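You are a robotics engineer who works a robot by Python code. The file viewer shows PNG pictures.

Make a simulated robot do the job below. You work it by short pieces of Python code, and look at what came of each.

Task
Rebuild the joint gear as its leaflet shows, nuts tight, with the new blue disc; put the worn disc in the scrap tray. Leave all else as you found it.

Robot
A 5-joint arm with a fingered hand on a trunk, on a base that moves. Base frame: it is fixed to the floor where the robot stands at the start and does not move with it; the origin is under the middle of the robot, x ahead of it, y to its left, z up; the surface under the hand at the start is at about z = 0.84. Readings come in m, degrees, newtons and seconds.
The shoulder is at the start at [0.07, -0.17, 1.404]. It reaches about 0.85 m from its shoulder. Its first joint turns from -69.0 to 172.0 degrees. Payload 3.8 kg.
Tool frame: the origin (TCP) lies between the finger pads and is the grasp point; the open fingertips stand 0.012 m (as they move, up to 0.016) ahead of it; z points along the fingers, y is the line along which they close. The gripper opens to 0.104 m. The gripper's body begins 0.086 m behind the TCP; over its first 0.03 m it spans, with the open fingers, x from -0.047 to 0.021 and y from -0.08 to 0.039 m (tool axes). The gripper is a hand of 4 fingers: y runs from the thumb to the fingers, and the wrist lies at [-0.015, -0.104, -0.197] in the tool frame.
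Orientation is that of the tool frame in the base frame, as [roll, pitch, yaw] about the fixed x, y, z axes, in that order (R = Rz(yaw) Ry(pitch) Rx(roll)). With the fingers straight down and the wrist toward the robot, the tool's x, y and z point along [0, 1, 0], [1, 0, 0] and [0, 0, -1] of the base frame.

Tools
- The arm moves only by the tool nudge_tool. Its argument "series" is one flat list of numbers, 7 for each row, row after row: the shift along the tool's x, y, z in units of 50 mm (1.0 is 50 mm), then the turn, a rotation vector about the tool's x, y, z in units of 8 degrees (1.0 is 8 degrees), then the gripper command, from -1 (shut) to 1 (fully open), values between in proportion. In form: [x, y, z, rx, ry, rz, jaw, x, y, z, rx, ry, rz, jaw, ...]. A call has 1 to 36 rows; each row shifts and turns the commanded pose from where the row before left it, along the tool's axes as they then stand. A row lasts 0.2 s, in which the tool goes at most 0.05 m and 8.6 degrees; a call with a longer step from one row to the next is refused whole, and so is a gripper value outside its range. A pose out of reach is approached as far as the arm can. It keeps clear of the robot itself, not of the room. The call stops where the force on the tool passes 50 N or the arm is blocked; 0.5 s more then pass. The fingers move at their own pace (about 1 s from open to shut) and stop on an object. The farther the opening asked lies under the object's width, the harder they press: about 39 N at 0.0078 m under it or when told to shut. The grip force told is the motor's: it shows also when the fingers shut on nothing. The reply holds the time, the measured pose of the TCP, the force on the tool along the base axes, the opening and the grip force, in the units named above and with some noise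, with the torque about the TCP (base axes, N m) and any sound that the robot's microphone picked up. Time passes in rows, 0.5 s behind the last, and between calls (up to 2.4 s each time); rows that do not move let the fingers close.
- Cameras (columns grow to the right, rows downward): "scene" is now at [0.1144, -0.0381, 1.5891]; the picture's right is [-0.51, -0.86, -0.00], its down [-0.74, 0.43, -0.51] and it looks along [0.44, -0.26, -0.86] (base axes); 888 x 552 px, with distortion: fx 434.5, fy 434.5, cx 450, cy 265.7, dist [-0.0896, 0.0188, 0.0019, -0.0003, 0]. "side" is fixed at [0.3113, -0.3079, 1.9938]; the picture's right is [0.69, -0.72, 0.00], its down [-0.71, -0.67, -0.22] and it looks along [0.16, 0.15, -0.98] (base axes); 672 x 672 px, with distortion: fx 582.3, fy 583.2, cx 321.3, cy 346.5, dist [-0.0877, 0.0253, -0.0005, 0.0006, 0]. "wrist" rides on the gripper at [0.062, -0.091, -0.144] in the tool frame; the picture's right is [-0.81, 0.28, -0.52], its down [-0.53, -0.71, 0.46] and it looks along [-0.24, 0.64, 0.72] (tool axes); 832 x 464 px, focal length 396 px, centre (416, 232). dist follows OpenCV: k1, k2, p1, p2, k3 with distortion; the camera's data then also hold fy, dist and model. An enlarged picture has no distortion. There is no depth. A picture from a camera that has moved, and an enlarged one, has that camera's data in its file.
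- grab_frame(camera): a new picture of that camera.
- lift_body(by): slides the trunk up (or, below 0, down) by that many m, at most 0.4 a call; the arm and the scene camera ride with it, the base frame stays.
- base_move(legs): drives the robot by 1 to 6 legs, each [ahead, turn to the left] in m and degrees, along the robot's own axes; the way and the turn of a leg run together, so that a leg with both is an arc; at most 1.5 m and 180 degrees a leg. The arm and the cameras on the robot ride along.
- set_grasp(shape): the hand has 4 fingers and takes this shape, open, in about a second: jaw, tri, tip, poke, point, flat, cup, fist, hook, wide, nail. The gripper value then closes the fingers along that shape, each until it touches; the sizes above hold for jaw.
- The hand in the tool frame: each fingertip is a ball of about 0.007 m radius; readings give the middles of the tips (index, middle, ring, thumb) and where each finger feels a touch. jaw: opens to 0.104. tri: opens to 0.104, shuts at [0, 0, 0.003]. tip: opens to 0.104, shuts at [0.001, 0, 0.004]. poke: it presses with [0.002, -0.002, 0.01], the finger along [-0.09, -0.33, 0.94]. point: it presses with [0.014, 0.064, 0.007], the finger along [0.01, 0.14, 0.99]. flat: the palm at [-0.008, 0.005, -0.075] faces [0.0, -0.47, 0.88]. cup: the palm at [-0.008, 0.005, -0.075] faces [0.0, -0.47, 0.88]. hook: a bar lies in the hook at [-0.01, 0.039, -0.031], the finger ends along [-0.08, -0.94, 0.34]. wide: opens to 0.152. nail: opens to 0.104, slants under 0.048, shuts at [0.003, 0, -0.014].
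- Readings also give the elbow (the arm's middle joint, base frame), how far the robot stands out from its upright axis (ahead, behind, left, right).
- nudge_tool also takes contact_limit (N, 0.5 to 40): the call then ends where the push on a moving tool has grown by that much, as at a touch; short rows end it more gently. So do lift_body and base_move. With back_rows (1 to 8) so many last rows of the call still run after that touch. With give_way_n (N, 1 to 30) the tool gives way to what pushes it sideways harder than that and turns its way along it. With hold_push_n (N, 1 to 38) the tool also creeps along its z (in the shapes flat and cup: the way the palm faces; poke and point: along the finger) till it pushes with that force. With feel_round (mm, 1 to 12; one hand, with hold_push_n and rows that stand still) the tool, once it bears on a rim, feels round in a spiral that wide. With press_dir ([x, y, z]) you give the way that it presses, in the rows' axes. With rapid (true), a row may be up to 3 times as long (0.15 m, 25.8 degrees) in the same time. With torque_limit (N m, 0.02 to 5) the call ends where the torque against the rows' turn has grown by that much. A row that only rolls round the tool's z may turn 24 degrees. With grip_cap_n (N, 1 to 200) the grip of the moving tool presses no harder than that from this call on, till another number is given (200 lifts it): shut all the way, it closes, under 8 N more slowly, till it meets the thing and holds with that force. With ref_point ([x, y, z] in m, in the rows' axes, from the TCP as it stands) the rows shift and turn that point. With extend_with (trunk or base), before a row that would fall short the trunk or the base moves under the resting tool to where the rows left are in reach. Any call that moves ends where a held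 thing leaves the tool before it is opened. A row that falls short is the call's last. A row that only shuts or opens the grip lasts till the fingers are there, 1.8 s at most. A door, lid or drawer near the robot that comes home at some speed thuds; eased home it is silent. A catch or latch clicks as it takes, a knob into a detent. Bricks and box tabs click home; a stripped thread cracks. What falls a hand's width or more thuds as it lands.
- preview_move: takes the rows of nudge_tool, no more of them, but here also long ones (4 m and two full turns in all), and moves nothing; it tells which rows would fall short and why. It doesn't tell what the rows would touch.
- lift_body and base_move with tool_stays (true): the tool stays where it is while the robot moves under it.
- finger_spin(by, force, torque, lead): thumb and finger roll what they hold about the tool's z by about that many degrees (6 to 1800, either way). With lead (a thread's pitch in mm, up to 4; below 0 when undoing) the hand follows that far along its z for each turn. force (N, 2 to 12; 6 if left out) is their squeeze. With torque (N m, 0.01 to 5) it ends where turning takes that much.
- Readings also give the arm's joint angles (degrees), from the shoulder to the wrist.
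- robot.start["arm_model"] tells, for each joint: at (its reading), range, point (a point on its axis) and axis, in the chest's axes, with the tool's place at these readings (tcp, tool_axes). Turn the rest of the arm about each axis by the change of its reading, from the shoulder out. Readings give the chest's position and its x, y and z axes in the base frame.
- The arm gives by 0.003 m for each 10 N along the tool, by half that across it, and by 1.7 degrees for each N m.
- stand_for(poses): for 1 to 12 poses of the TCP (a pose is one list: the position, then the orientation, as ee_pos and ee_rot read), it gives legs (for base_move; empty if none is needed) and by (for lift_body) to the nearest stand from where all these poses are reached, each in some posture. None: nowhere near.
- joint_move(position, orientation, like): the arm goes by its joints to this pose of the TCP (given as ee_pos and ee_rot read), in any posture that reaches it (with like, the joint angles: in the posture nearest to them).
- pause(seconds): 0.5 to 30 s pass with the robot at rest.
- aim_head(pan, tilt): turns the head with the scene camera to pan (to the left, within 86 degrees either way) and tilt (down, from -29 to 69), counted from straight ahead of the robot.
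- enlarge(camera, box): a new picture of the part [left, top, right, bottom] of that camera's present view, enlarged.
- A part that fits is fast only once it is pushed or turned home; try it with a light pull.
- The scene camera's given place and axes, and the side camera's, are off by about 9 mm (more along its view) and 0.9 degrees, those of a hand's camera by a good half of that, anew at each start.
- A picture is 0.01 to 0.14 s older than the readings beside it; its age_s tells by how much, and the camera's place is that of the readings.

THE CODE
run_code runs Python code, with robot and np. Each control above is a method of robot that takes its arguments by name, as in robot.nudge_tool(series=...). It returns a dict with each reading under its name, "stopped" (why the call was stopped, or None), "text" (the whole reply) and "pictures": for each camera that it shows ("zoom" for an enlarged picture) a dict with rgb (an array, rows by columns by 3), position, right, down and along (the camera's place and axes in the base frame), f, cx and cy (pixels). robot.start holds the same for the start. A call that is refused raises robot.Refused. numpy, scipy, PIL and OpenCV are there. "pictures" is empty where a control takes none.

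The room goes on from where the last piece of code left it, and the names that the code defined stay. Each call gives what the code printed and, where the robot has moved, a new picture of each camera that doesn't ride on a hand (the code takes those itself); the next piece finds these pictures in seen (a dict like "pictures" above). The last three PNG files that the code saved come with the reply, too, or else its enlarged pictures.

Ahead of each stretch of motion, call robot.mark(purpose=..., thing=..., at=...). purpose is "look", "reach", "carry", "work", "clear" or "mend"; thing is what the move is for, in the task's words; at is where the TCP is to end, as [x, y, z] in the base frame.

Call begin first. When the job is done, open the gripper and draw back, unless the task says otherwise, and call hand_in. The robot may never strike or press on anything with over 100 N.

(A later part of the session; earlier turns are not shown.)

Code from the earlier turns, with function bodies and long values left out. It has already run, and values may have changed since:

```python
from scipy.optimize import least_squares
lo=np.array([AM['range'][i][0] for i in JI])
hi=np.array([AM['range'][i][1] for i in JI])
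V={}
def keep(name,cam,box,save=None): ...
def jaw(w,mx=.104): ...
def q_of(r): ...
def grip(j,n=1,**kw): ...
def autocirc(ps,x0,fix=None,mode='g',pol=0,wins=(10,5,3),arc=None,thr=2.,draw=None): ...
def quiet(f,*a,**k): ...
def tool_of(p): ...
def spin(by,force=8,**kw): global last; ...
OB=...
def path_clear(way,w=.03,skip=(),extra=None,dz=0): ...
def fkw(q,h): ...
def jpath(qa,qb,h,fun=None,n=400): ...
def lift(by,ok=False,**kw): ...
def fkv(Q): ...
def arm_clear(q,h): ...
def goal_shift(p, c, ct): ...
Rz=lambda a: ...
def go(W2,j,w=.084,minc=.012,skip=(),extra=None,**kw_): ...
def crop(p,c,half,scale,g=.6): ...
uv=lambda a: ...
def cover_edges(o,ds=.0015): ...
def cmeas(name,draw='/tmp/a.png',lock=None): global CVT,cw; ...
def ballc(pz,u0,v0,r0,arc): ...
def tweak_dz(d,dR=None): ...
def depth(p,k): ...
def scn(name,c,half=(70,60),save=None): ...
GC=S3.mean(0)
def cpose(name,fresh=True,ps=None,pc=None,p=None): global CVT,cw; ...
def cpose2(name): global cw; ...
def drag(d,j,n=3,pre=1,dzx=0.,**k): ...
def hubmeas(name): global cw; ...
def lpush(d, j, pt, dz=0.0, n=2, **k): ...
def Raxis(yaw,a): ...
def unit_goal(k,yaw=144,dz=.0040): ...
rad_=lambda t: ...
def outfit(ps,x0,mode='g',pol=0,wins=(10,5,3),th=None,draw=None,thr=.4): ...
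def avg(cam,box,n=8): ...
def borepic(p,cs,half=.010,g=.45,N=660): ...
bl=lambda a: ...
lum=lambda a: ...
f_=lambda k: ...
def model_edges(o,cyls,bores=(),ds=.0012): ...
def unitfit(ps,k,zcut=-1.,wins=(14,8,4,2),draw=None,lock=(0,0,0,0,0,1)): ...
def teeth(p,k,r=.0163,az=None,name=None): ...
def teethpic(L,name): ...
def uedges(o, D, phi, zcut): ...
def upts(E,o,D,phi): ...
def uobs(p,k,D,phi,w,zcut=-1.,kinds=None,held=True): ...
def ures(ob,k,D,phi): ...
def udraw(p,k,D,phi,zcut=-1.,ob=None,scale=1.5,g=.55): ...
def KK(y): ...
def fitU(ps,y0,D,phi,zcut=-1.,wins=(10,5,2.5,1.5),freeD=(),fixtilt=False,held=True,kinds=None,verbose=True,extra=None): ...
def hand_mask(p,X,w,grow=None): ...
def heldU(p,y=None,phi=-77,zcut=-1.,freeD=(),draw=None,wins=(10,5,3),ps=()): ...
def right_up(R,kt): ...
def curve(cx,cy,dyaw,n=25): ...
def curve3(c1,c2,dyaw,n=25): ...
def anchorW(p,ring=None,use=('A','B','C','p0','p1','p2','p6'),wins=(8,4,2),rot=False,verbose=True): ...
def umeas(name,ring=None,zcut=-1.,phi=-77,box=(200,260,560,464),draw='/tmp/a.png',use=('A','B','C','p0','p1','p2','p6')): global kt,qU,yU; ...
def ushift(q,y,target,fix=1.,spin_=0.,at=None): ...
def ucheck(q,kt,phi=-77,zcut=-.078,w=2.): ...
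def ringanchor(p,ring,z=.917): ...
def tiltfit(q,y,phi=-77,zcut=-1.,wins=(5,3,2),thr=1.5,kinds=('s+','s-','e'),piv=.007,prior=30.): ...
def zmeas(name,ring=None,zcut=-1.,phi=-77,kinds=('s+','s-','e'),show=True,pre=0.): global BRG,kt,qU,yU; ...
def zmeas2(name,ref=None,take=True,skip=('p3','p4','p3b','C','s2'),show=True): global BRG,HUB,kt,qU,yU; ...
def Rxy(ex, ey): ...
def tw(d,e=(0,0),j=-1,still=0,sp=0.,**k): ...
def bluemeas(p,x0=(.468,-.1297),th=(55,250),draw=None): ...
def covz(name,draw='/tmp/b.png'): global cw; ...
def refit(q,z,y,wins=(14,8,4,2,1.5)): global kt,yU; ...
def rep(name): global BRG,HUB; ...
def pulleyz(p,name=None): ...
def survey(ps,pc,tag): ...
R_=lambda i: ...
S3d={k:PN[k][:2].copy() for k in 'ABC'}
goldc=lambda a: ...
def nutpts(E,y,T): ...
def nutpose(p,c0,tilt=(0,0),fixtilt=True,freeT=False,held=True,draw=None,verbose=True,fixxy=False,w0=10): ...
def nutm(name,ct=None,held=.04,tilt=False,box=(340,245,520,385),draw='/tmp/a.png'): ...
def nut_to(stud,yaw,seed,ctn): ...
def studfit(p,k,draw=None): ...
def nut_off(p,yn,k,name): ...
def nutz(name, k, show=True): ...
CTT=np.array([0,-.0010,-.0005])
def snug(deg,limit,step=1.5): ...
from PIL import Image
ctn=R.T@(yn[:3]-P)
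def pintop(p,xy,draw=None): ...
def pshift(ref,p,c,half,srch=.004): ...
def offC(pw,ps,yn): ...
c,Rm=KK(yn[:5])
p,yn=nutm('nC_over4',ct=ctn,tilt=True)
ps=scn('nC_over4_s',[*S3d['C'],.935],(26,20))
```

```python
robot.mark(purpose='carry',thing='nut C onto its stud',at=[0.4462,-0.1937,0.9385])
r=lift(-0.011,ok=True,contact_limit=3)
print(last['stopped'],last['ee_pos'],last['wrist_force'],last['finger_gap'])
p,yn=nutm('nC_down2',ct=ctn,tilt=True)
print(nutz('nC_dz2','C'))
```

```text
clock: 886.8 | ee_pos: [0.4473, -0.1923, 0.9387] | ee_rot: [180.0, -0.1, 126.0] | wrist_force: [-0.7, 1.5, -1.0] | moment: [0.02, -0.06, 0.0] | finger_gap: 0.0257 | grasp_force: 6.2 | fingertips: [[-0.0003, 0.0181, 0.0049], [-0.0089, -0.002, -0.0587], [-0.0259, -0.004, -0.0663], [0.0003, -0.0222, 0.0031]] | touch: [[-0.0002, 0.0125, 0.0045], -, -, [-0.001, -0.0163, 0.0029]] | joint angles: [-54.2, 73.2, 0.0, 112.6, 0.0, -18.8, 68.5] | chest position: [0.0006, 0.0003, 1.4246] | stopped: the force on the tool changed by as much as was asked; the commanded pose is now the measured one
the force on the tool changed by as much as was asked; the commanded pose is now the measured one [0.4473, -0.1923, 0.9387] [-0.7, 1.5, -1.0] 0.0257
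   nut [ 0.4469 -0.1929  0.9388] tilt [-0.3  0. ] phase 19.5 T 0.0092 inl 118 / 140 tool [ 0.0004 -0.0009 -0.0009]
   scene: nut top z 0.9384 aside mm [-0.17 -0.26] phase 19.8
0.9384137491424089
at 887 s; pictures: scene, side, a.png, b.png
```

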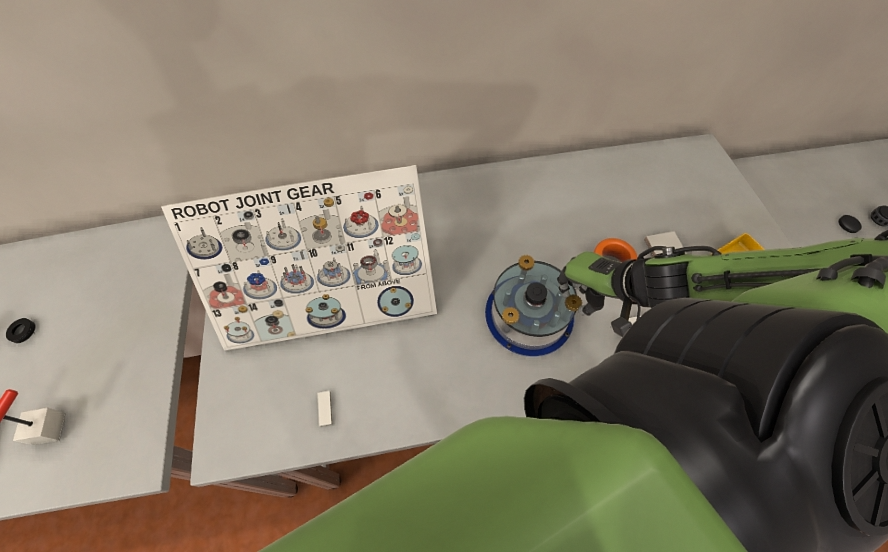

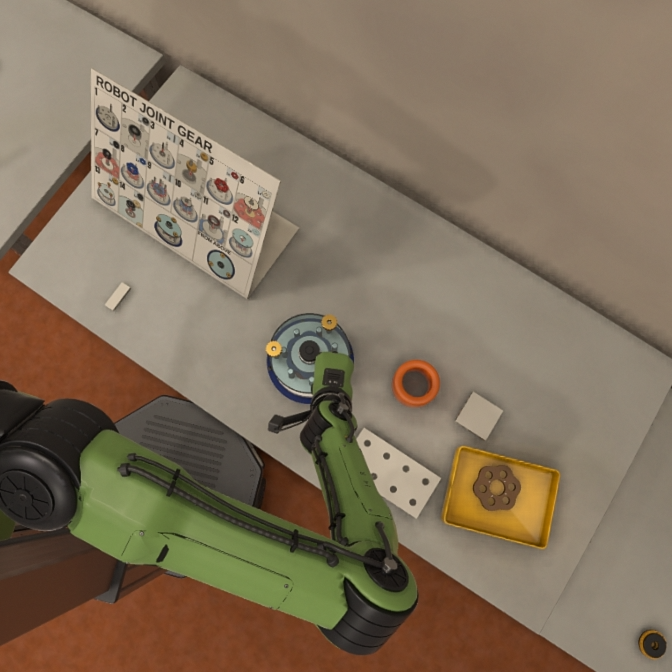

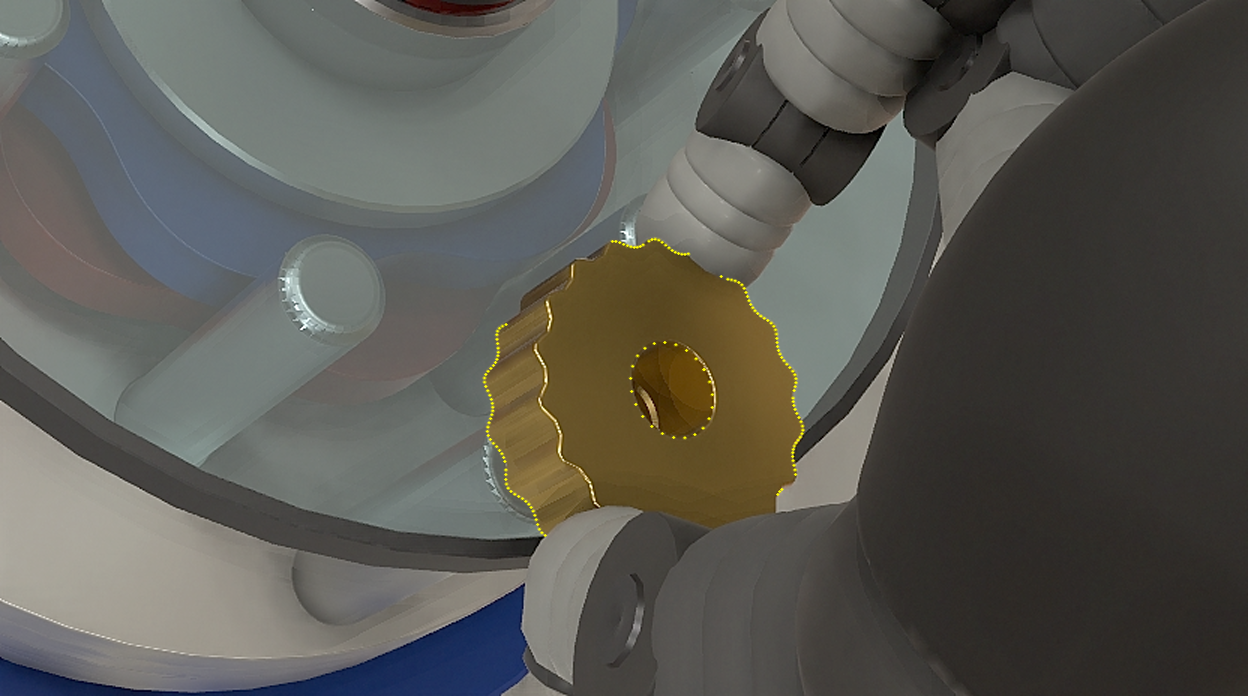

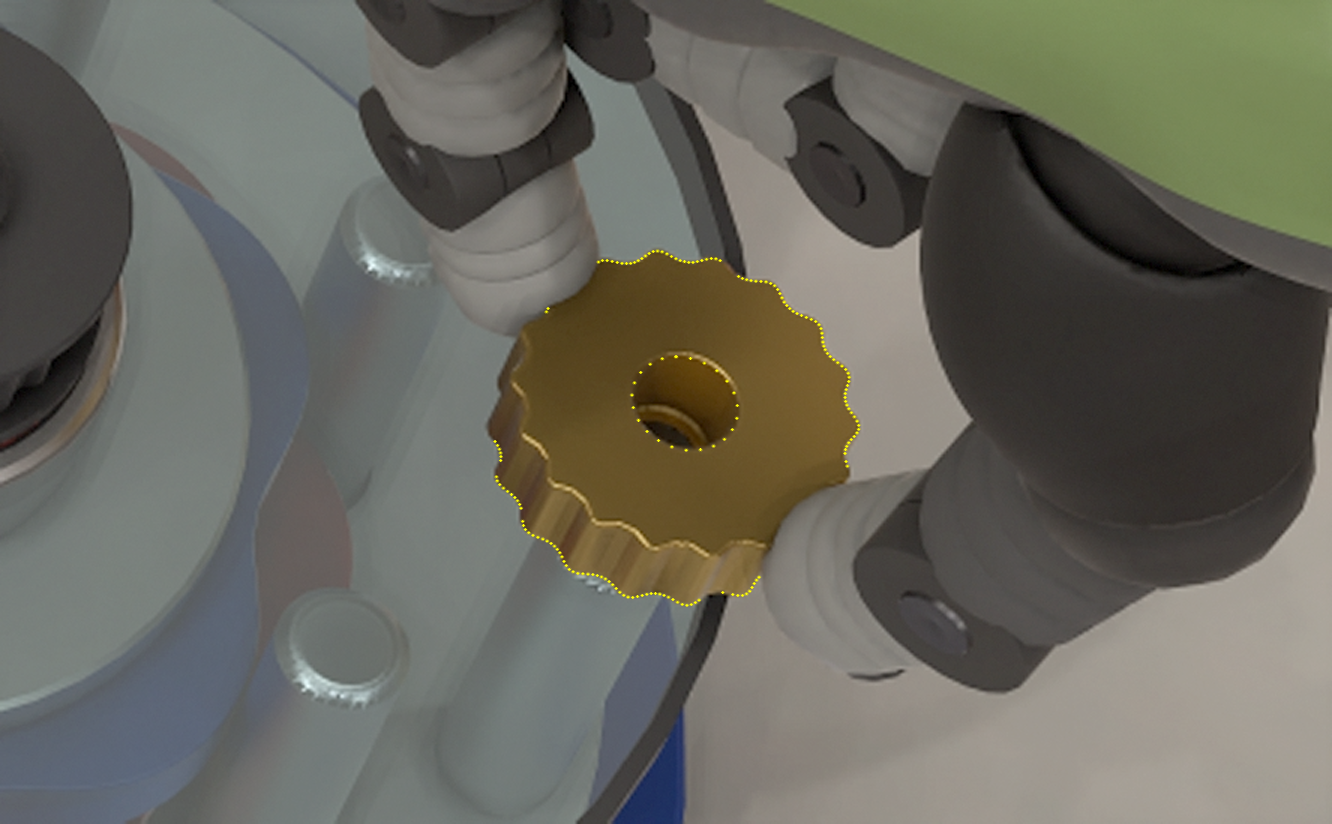

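```python
robot.mark(purpose='work',thing='nut C: screw on',at=[0.4473,-0.1923,0.9387])
r=spin(380,force=6)
p,yn=nutm('nC_s1',ct=ctn,tilt=True)
print(nutz('nC_s1z','C'))
```

```text
{'clock': 909.3, 'ee_pos': [0.4473, -0.1926, 0.9391], 'mean force': None, 'moment': [0.0, -0.01, 0.01], 'finger_gap': 0.0312, 'fingers rolled': 381.0, 'strokes': 11, 'stopped': None} []
   nut [ 0.4466 -0.1931  0.9375] tilt [0.1 0.1] phase 9.4 T 0.0092 inl 147 / 168 tool [ 0.0007 -0.001   0.0008]
   scene: nut top z 0.9365 aside mm [-0.18 -0.29] phase 9.2
0.9365084300793514
at 909 s; pictures: scene, side, a.png, b.png
```

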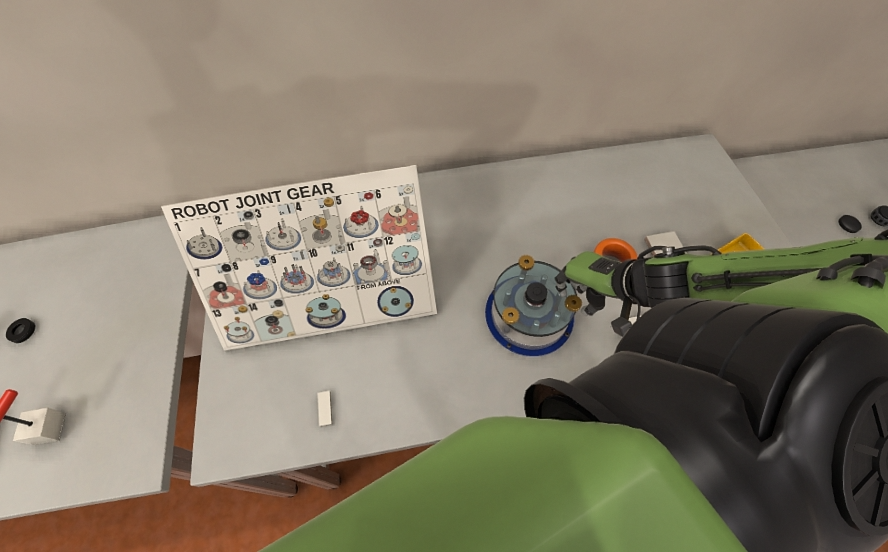

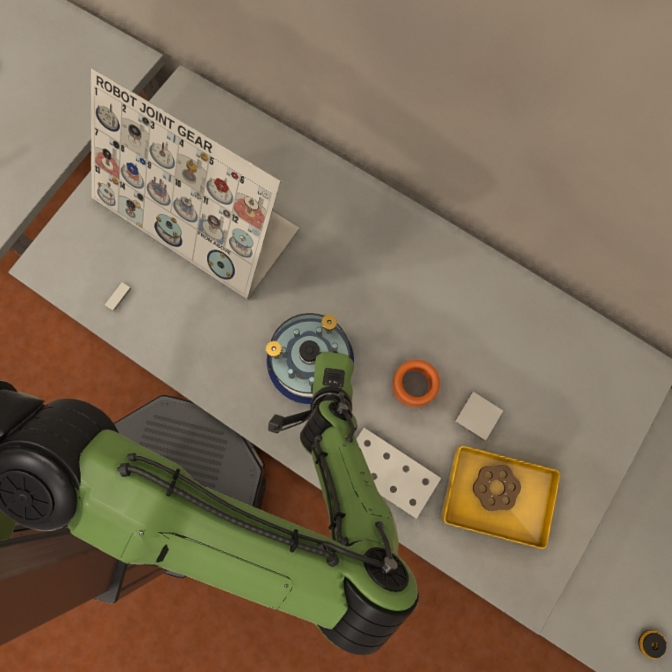

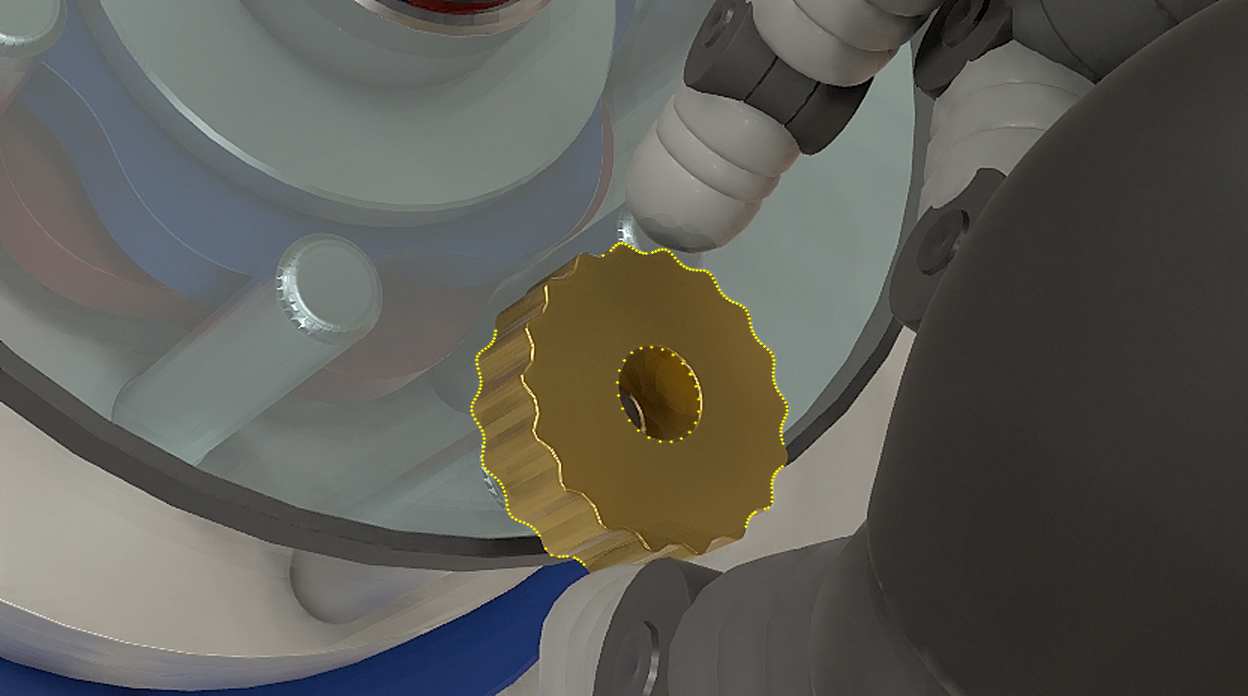

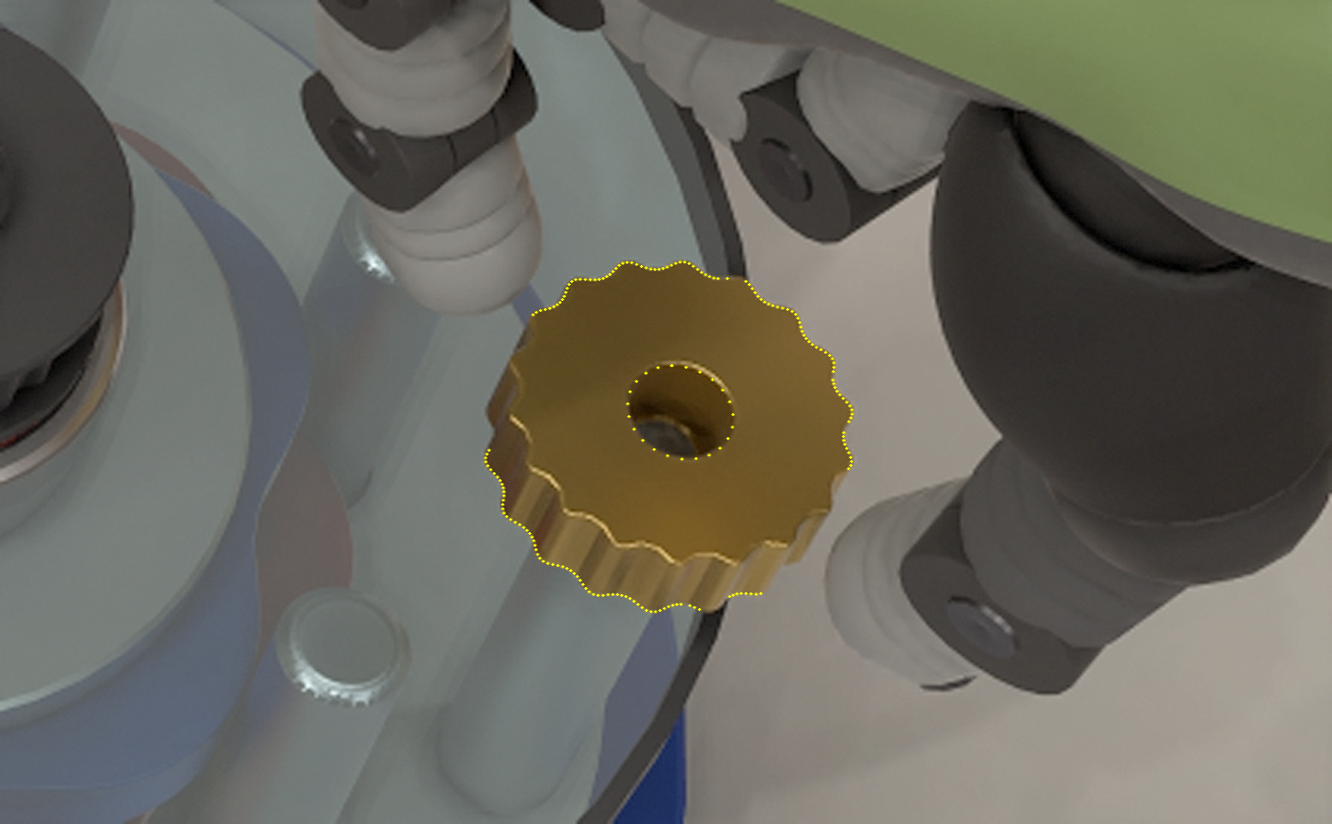

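```python
robot.mark(purpose='work',thing='nut C: screw on',at=[0.447,-0.1928,0.9345])
lift(-0.0045)
p,yn=nutm('nC_s1b',ct=ctn)
P,R=tool_of(p);it=R.T@(yn[:3]-P);print('in tool',it.round(4))
if abs(it[0])<.002 and abs(it[1]+.001)<.003:
    r=spin(1000,force=8)
    print(nutz('nC_s2z','C'))
    if r['stopped'] is None:
        r=spin(450,force=8)
    p,yn=nutm('nC_s3',ct=ctn)
    print(nutz('nC_s3z','C'))
    d=goal_shift(p,yn[:3],CTT);print('shift mm',(d*1000).round(2), tweak_dz(d[:2],np.eye(3)))
```

```text
clock: 910.1 | ee_pos: [0.4481, -0.194, 0.9342] | ee_rot: [180.0, 0.0, 126.0] | wrist_force: [-0.6, 0.1, -0.4] | moment: [-0.01, -0.02, 0.02] | finger_gap: 0.0341 | grasp_force: 0.1 | fingertips: [[-0.0004, 0.0252, 0.0041], [-0.0082, -0.0031, -0.0465], [-0.0257, -0.0069, -0.0549], [0.0001, -0.0256, 0.0028]] | joint angles: [-54.2, 73.5, 0.0, 112.6, 0.0, -18.9, 68.7] | chest position: [0.0004, 0.0001, 1.4199]
   nut [ 0.4452 -0.1929  0.937 ] tilt [-0. -0.] phase 9.3 T 0.0092 inl 129 / 160 tool [ 0.0011 -0.0009 -0.0042]
in tool [ 0.0011 -0.0009 -0.0042]
{'clock': 937.2, 'ee_pos': [0.4476, -0.1935, 0.9346], 'mean force': [0.08, -0.6, -0.11], 'moment': [0.01, 0.04, 0.01], 'finger_gap': 0.0328, 'fingers rolled': 475.0, 'strokes': 12, 'stopped': None} []
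   scene: nut top z 0.9342 aside mm [-0.19 -0.29] phase 14.7
0.9341919474830651
{'clock': 954.2, 'ee_pos': [0.4476, -0.1938, 0.9343], 'mean force': [0.87, 0.32, 0.36], 'moment': [0.0, 0.01, 0.02], 'finger_gap': 0.029, 'fingers rolled': 263.0, 'strokes': 7, 'stopped': 'it turns too hard, or the strokes slip, at about 0.19 N m'} []
   nut [ 0.4449 -0.1936  0.9342] tilt [-0. -0.] phase 17.5 T 0.0092 inl 133 / 156 tool [ 0.0002 -0.0012 -0.0013]
   scene: nut top z 0.9333 aside mm [-0.2 -0.3] phase 17.4
0.9332827066319701
shift mm [-0.24  0.06  0.78] (-7.785585663033778e-05, 3.096945341302955e-13)
at 954 s; pictures: scene, side, a.png, b.png
```

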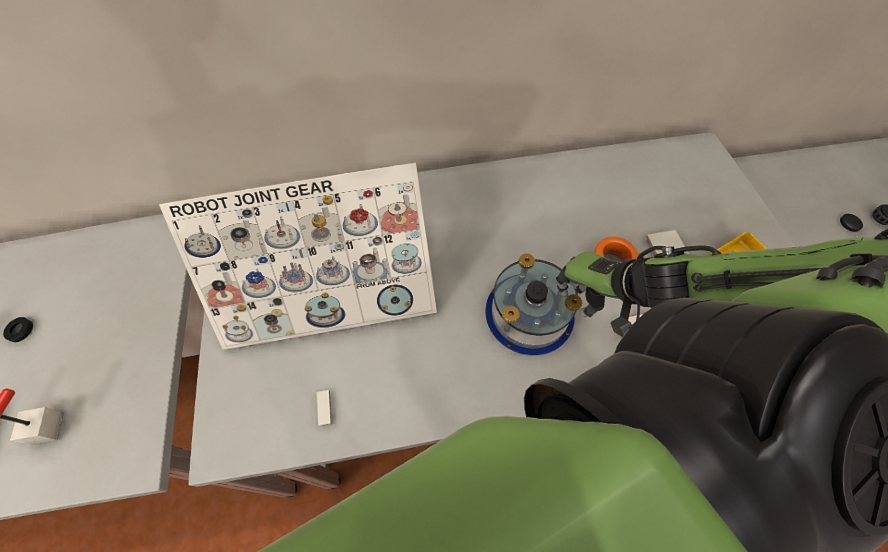

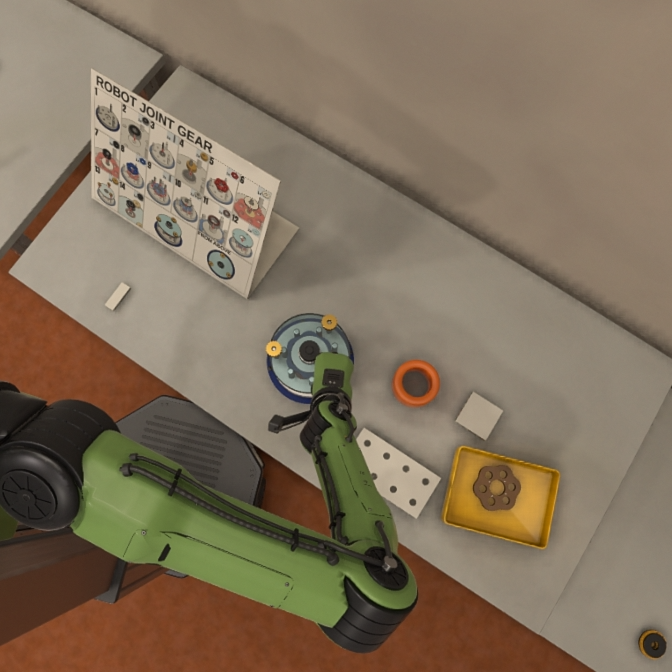

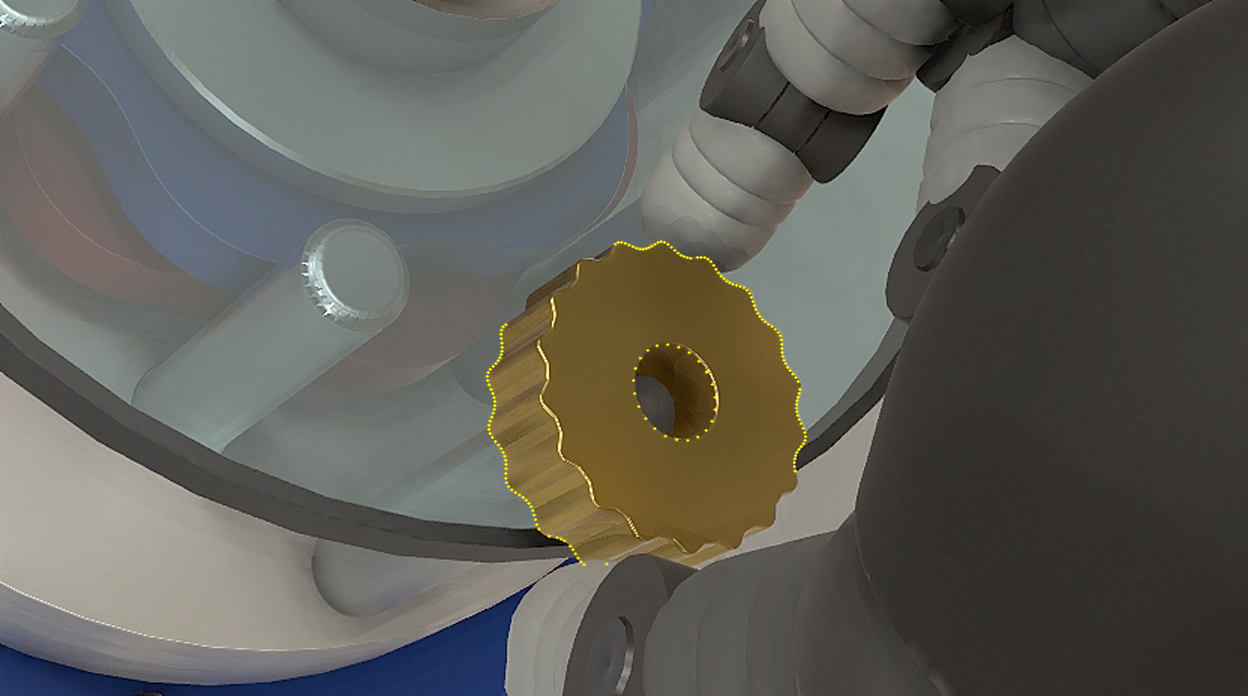

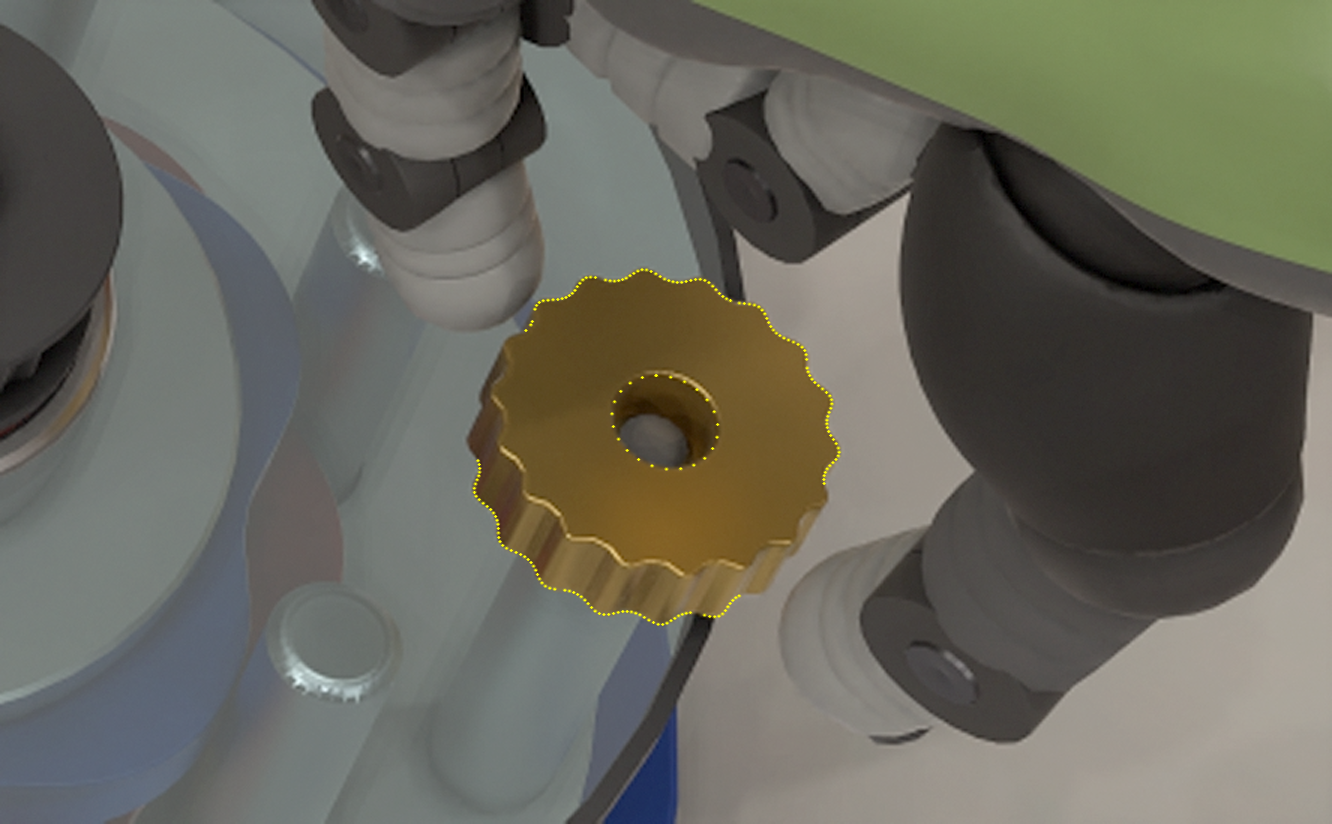

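```python
robot.mark(purpose='work',thing='nut C: tighten',at=[0.4475,-0.1937,0.934])
ph0=np.degrees(yn[5])%20
grip(-1,3,grip_cap_n=22)
m0=last['moment'][2]
snug(12,float(np.clip(.19-m0,.08,.22)))
p,yn=nutm('nC_t',ct=CTT)
print('phase',ph0,np.degrees(yn[5])%20,m0,last['moment'],last['wrist_force'],last['ee_rot'])
print(nutz('nC_tz','C'))
```

```text
clock: 955.7 | ee_pos: [0.4477, -0.1938, 0.9341] | ee_rot: [180.0, -0.1, 126.1] | wrist_force: [0.3, 0.8, 0.4] | mean force: [-0.04, 0.4, 0.09] | moment: [0.0, 0.0, 0.03] | finger_gap: 0.0184 | grasp_force: 21.7 | fingertips: [[0.0006, 0.0163, 0.004], [-0.0085, -0.0027, -0.055], [-0.0251, -0.0056, -0.0629], [-0.0003, -0.0214, 0.0029]] | touch: [[-0.0003, 0.0127, 0.004], -, -, [0.0006, -0.0159, 0.0033]] | joint angles: [-54.2, 73.3, 0.0, 112.7, 0.0, -18.9, 68.6] | joints allow a turn about the tool's z of: [50.0, -10.0] | chest position: [0.0007, 0.0001, 1.42]
   dz -0.58
clock: 958.2 | ee_pos: [0.4468, -0.1923, 0.9341] | ee_rot: [-180.0, -0.3, 117.4] | wrist_force: [-0.3, 0.9, -0.1] | moment: [0.06, 0.01, 0.16] | finger_gap: 0.0184 | grasp_force: 22.3 | fingertips: [[0.0006, 0.0163, 0.004], [-0.0078, -0.0024, -0.0593], [-0.0246, -0.0041, -0.0652], [-0.0028, -0.0213, 0.0027]] | touch: [[-0.0008, 0.0124, 0.0043], -, -, [-0.002, -0.0161, 0.0027]] | joint angles: [-52.5, 69.9, 0.0, 115.0, 0.0, -26.5, 72.1] | joints allow a turn about the tool's z of: [40.0, -10.0] | chest position: [0.0007, 0.0002, 1.42] | stopped in row 7: the torque grew by the amount asked; the commanded pose is now the measured one
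[]
   nut [ 0.446  -0.1934  0.9331] tilt [-0. -0.] phase 16.6 T 0.0092 inl 112 / 125 tool [-0.0009 -0.0011 -0.0012]
phase 17.500965078013678 16.640129632208986 0.03 [0.06, 0.01, 0.16] [-0.3, 0.9, -0.1] [-180.0, -0.3, 117.4]
   scene: nut top z 0.9332 aside mm [-0.19 -0.3 ] phase 16.5
0.9332178740640995
at 958 s; pictures: scene, side, a.png, b.png
```

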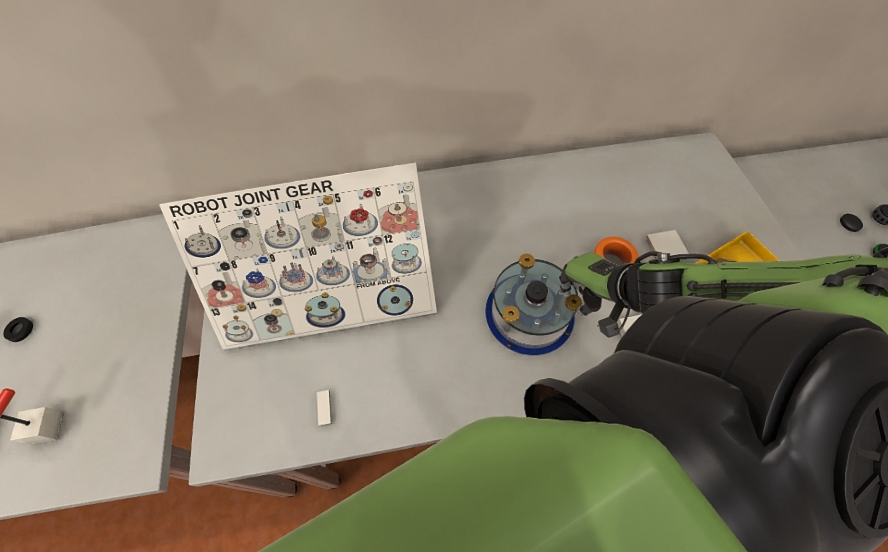

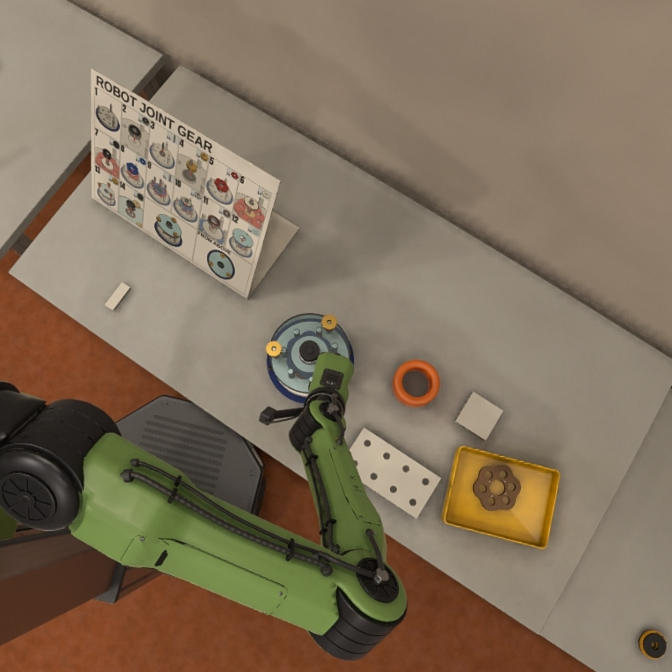

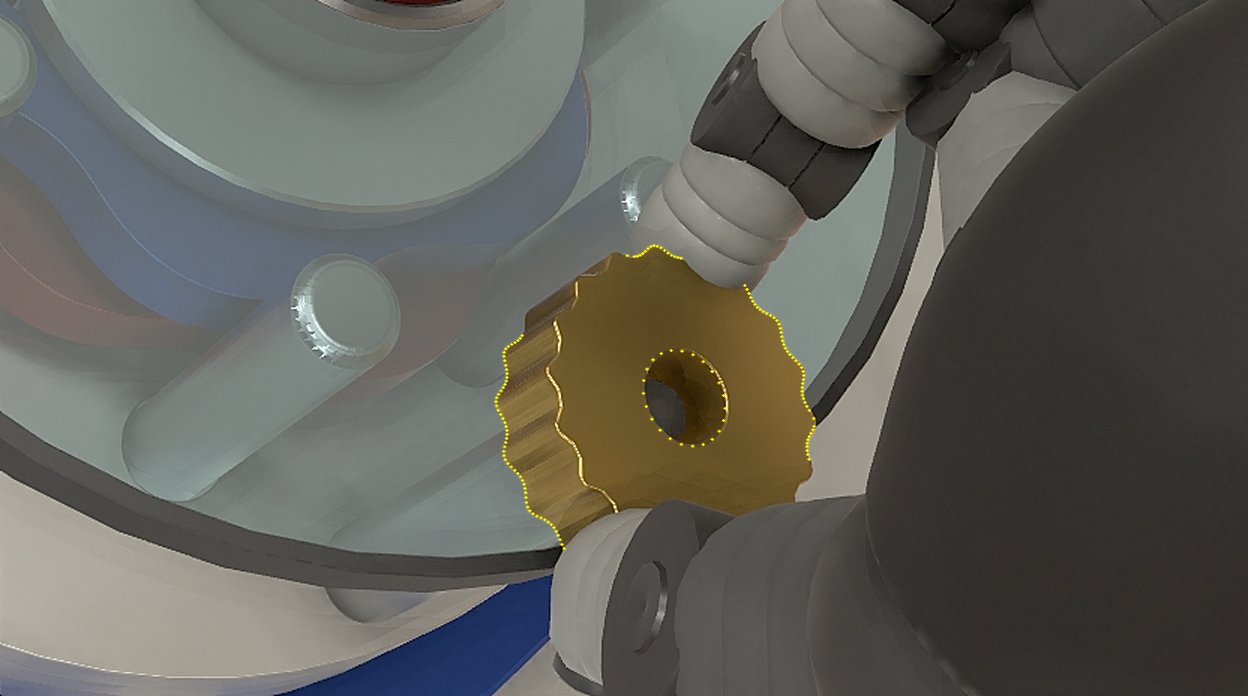

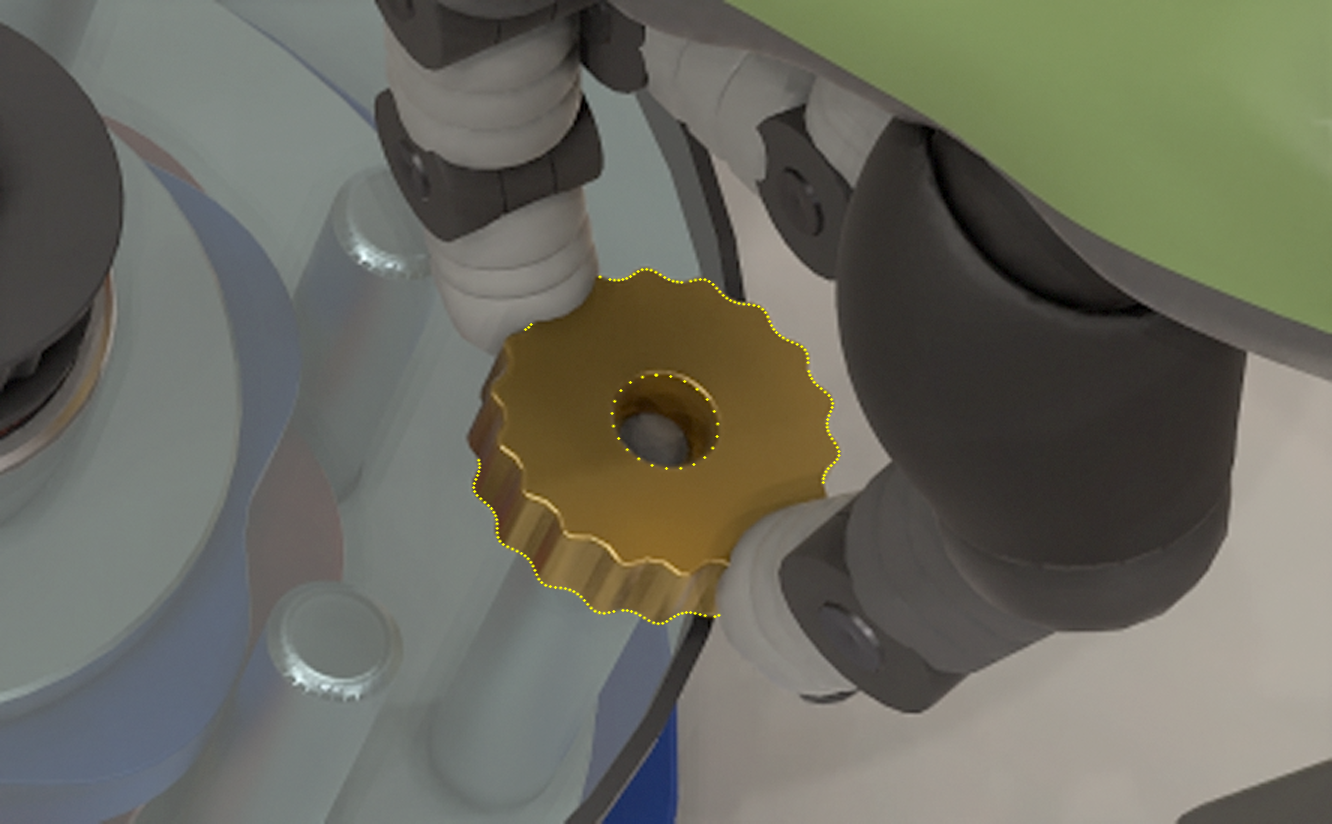

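```python
OB['nutC']=('c',np.array(S3d['C']),.015,.935)
print(robot.start['ee_pos'],robot.start['ee_rot'],robot.start.get('joint angles'),lo,hi)
q0=q_of(last);print(q0)
for qe in ([-45,45,105,-20,70],[-42,40,110,-25,70],[-40,42,105,-20,72],[-45,35,115,-26,72]):
    Wt=jpath(q0,np.array(qe,float),1.48);print(qe,len(Wt),Wt[-1][0].round(3),path_clear(Wt,.1),[round(float(w[0][2]),3) for w in Wt])
```

```text
[0.3716, -0.3326, 1.0188] [179.9, 0.0, 90.0] [-53.0, 104.2, 0.0, 129.3, 0.0, -39.2, 104.2] [ -66.  -23.    2. -115. -172.] [170. 147. 144. 115. 172.]
[-52.5  69.9 115.  -26.5  72.1]
[-45, 45, 105, -20, 70] 4 [ 0.415 -0.179  0.93 ] {'gear': 0.001, 'studC': 0.023, 'pulley': 0.011, 'nutC': 0.012} [0.994, 0.974, 0.953, 0.93]
[-42, 40, 110, -25, 70] 5 [ 0.42  -0.133  0.946] {'gear': 0.019, 'pulley': -0.0, 'nutA': 0.039, 'nutC': 0.032} [0.994, 0.983, 0.97, 0.958, 0.946]
[-40, 42, 105, -20, 72] 5 [ 0.445 -0.146  0.942] {'gear': 0.006, 'studA': 0.03, 'studC': 0.038, 'pulley': 0.008, 'nutA': 0.019, 'nutC': 0.029} [0.994, 0.983, 0.97, 0.956, 0.942]
[-45, 35, 115, -26, 72] 6 [ 0.381 -0.103  0.954] {'gear': 0.024, 'studB': 0.022, 'pulley': 0.011, 'nutB': 0.012} [0.994, 0.984, 0.974, 0.966, 0.959, 0.954]
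at 958 s; pictures: none, as the robot has not moved
```

```python
best=[]
for tgt in ((.37,-.35,1.04),(.38,-.38,1.05),(.36,-.33,1.03)):
    def f_end(x):
        pp,rr=fkw(x,1.48);return np.r_[(pp-tgt)*1000,(x-q0)*.15,(rr[:2,2])*40]
    s_=least_squares(f_end,q0,bounds=(lo+4,hi-4));qe=s_.x
    Wt=jpath(q0,qe,1.48);print(tgt,qe.round(1),len(Wt),Wt[-1][0].round(3),Wt[-1][1][:,2].round(2),path_clear(Wt,.1),[round(float(w[0][2]),3) for w in Wt],arm_clear(qe,1.48));best.append(qe)
```

```text
(0.37, -0.35, 1.04) [-62.   68.3 128.3 -93.5 137.6] 12 [ 0.37  -0.349  1.038] [ 0.04 -0.23 -0.97] {} [0.994, 0.991, 0.989, 0.989, 0.989, 0.992, 0.995, 1.0, 1.007, 1.016, 1.026, 1.038] (0.255, 'nutC')
(0.38, -0.38, 1.05) [-62.   69.6 125.4 -97.2 140.7] 13 [ 0.38  -0.379  1.048] [ 0.08 -0.32 -0.94] {} [0.994, 0.991, 0.989, 0.988, 0.988, 0.99, 0.993, 0.998, 1.005, 1.013, 1.023, 1.034, 1.048] (0.246, 'nutC')
(0.36, -0.33, 1.03) [-62.   66.6 129.6 -89.9 134.6] 12 [ 0.36  -0.329  1.029] [ 0.01 -0.17 -0.99] {} [0.994, 0.991, 0.989, 0.989, 0.989, 0.99, 0.993, 0.997, 1.003, 1.01, 1.019, 1.029] (0.26, 'nutC')
at 958 s; pictures: none, as the robot has not moved
```

```python
import itertools
res=[]
for dq in itertools.product((-9,-5,0,5,10),(-10,0,10,20,30),(-45,-35,-25,-15,0),(0,15,30),(0,)):
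    qe=q0+np.array(dq,float);pp,rr=fkw(qe,1.48);dist=np.linalg.norm(pp[:2]-GC)
    if pp[2]>1.0 and dist>.22 and pp[1]<-.3: res.append((np.abs(dq).max()+.2*np.abs(dq).sum(),dq,pp.round(3),rr[:,2].round(2)))
res.sort(key=lambda x:x[0])
for r_ in res[:10]: print(r_)
```

```text
(np.float64(32.0), (0, 10, -25, 0, 0), array([ 0.559, -0.393,  1.002]), array([ 0.09, -0.43, -0.9 ]))
(np.float64(33.0), (5, 10, -25, 0, 0), array([ 0.594, -0.373,  1.022]), array([ 0.16, -0.39, -0.91]))
(np.float64(34.0), (0, 20, -25, 0, 0), array([ 0.621, -0.373,  1.05 ]), array([ 0.2 , -0.49, -0.85]))
(np.float64(34.0), (10, 10, -25, 0, 0), array([ 0.628, -0.353,  1.047]), array([ 0.23, -0.35, -0.91]))
(np.float64(35.0), (-5, 20, -25, 0, 0), array([ 0.587, -0.392,  1.028]), array([ 0.14, -0.52, -0.84]))
(np.float64(35.0), (5, 20, -25, 0, 0), array([ 0.652, -0.355,  1.076]), array([ 0.26, -0.45, -0.85]))
(np.float64(35.8), (-9, 20, -25, 0, 0), array([ 0.559, -0.409,  1.012]), array([ 0.09, -0.55, -0.83]))
(np.float64(36.0), (10, 20, -25, 0, 0), array([ 0.682, -0.338,  1.106]), array([ 0.33, -0.41, -0.85]))
(np.float64(37.0), (0, 20, -25, 15, 0), array([ 0.603, -0.32 ,  1.036]), array([ 0.17, -0.29, -0.94]))
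(np.float64(38.0), (-5, 20, -25, 15, 0), array([ 0.568, -0.34 ,  1.013]), array([ 0.1 , -0.34, -0.94]))
at 958 s; pictures: none, as the robot has not moved
```

```python
qe=q0+np.array([0,15,-30,5,0.]);Wt=jpath(q0,qe,1.48);print(Wt[-1][0].round(3),path_clear(Wt,.104),[round(float(w[0][2]),3) for w in Wt])
robot.mark(purpose='clear',thing='nut C and the joint gear',at=[float(x) for x in Wt[-1][0]])
grip(jaw(.042),1)
lift(1.48-last['chest position'][2])
Wt=jpath(q_of(last),qe,last['chest position'][2])
go(Wt,1,w=.104)
```

```text
[ 0.599 -0.408  1.027] {} [0.994, 0.988, 0.986, 0.987, 0.992, 1.001, 1.013, 1.027]
clock: 960.1 | ee_pos: [0.4468, -0.1928, 0.9341] | ee_rot: [-179.9, -0.3, 117.1] | wrist_force: [-0.7, 0.2, 0.3] | mean force: [0.0, 0.23, 0.03] | moment: [0.01, 0.0, -0.06] | finger_gap: 0.0427 | grasp_force: 0.1 | fingertips: [[0.0002, 0.0284, 0.004], [-0.0084, -0.0045, -0.0468], [-0.0253, -0.0069, -0.0564], [-0.0001, -0.0292, 0.0024]] | joint angles: [-52.5, 69.9, 0.0, 115.1, 0.0, -26.8, 72.3] | joints allow a turn about the tool's z of: [10.0, -10.0] | chest position: [0.0005, -0.0, 1.42]
clock: 961.4 | ee_pos: [0.4471, -0.1931, 0.9938] | ee_rot: [-179.9, -0.3, 117.1] | wrist_force: [-0.7, -0.1, 0.0] | moment: [-0.02, 0.02, -0.01] | finger_gap: 0.0427 | grasp_force: 0.0 | fingertips: [[0.0002, 0.0284, 0.004], [-0.0084, -0.0045, -0.0468], [-0.0253, -0.0069, -0.0564], [-0.0001, -0.0292, 0.0024]] | joint angles: [-52.5, 70.0, 0.0, 115.2, 0.0, -26.9, 72.4] | chest position: [0.0004, -0.0004, 1.4789]
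   path 7 {} end [ 0.5992 -0.4079  1.0263]
clock: 963.4 | ee_pos: [0.6002, -0.4095, 1.0263] | ee_rot: [-176.5, 28.4, 115.4] | wrist_force: [-0.3, 0.6, 0.7] | moment: [0.0, 0.0, -0.01] | finger_gap: 0.0921 | grasp_force: 0.1 | fingertips: [[0.0009, 0.0577, 0.0023], [-0.0084, -0.0045, -0.0468], [-0.0253, -0.0069, -0.0564], [-0.0001, -0.0595, 0.0021]] | joint angles: [-51.8, 84.0, 0.0, 84.5, 0.0, -20.8, 71.0] | joints allow a turn about the tool's z of: [20.0, -20.0] | chest position: [0.0001, -0.0016, 1.4813]
at 964 s; pictures: scene, side
```

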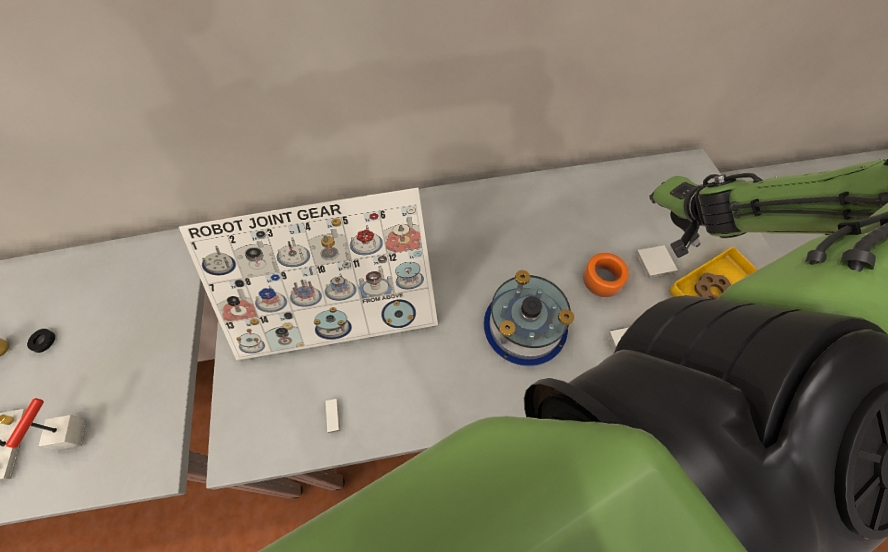

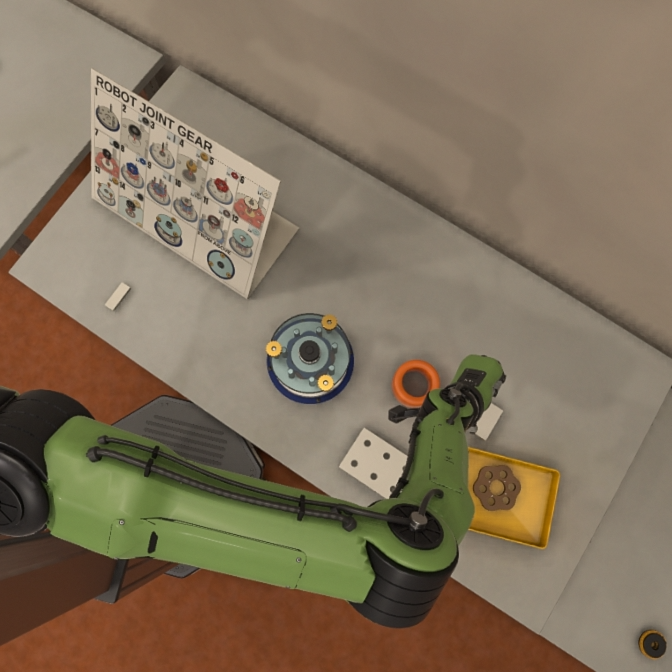

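```python
ps=keep('fin_side','side',(262,306,358,402));pc=scn('fin_scene',[*GC,.9],(75,62))
survey(V['s0_gear'],V['c0_gear'],'start');survey(ps,pc,'end')
for k in 'ABC':
    a=quiet(autocirc,[V['s0_gear']],[*S3d[k],.934,.0045],fix={2:.934},mode='gold',pol=1,wins=(8,4,2));b=quiet(autocirc,[ps],[*S3d[k],.934,.0045],fix={2:.934},mode='gold',pol=1,wins=(8,4,2))
    print(k,'side bore start',((a[:2]-S3d[k])*1000).round(2),'end',((b[:2]-S3d[k])*1000).round(2));nutz('fin'+k,k,show=False)
def hcat(ims,h):
    ims=[np.asarray(Image.fromarray(np.asarray(i).astype(np.uint8)).resize((int(np.asarray(i).shape[1]*h/np.asarray(i).shape[0]),h),Image.LANCZOS)) for i in ims];return np.hstack(ims)
Image.fromarray(hcat([V['s0_gear']['rgb'],ps['rgb']],672)).save('/tmp/a.png')
Image.fromarray(hcat([V['c0_gear']['rgb'],pc['rgb']],600)).save('/tmp/b.png')
Image.fromarray(hcat([robot.start['pictures']['side']['rgb'],robot.grab_frame(camera='side')['pictures']['side']['rgb']],672)).save('/tmp/c.png')
```

```text
start
   t mm [ 1.09  1.08 -0.66] [(61, 99, 0.11), (20, 30, 0.05), (23, 30, 0.01)]
  pulley side [0.01 0.04] scene [ 0.67 -0.42] (np.float64(0.9366), array([-0.23, -0.23]))
  carrier side [-0.2   0.03] scene [-0.28 -0.11] (np.float64(0.9023), array([-0.21,  0.02]))
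   cover [ 0.4688 -0.1311  0.9163] axis [ 0.004 -0.006  1.   ] az 10.0 [(470, 510), (0, 0), (0, 0), (0, 0), (0, 0)] 
  cover under z [0.9124 0.9131 0.9123] centre [-0.34 -0.14]
  pins r [0.049, 0.0493, 0.0501, 0.0506, 0.0505, 0.0498, 0.0491]
end
   t mm [ 0.19 -0.28 -0.67] [(51, 102, 0.08), (28, 30, 0.0), (24, 30, -0.03)]
  pulley side [0.18 0.51] scene [0.69 0.09] (np.float64(0.9363), array([-0.01,  0.29]))
  carrier side [0.17 0.58] scene [0.31 0.49] (np.float64(0.9025), array([0.12, 0.53]))
   cover [ 0.4686 -0.1308  0.9161] axis [ 0.002 -0.006  1.   ] az 10.0 [(465, 504), (0, 0), (0, 0), (0, 0), (0, 0)] 
  cover under z [0.9123 0.9128 0.9121] centre [-0.54  0.19]
  pins r [0.049, 0.0494, 0.0502, 0.0505, 0.0504, 0.0498, 0.0492]
A side bore start [-0.38 -0.29] end [-0.42 -0.3 ]
   scene: nut top z 0.933 aside mm [-0.13 -0.38] phase 10.2
B side bore start [-0.24 -0.34] end [-0.23 -0.36]
   scene: nut top z 0.9332 aside mm [-0.15 -0.44] phase 9.3
C side bore start [-0.23 -0.19] end [-0.24 -0.17]
   scene: nut top z 0.9334 aside mm [-0.19 -0.29] phase 17.2
at 980 s; pictures: a.png, b.png, c.png
```

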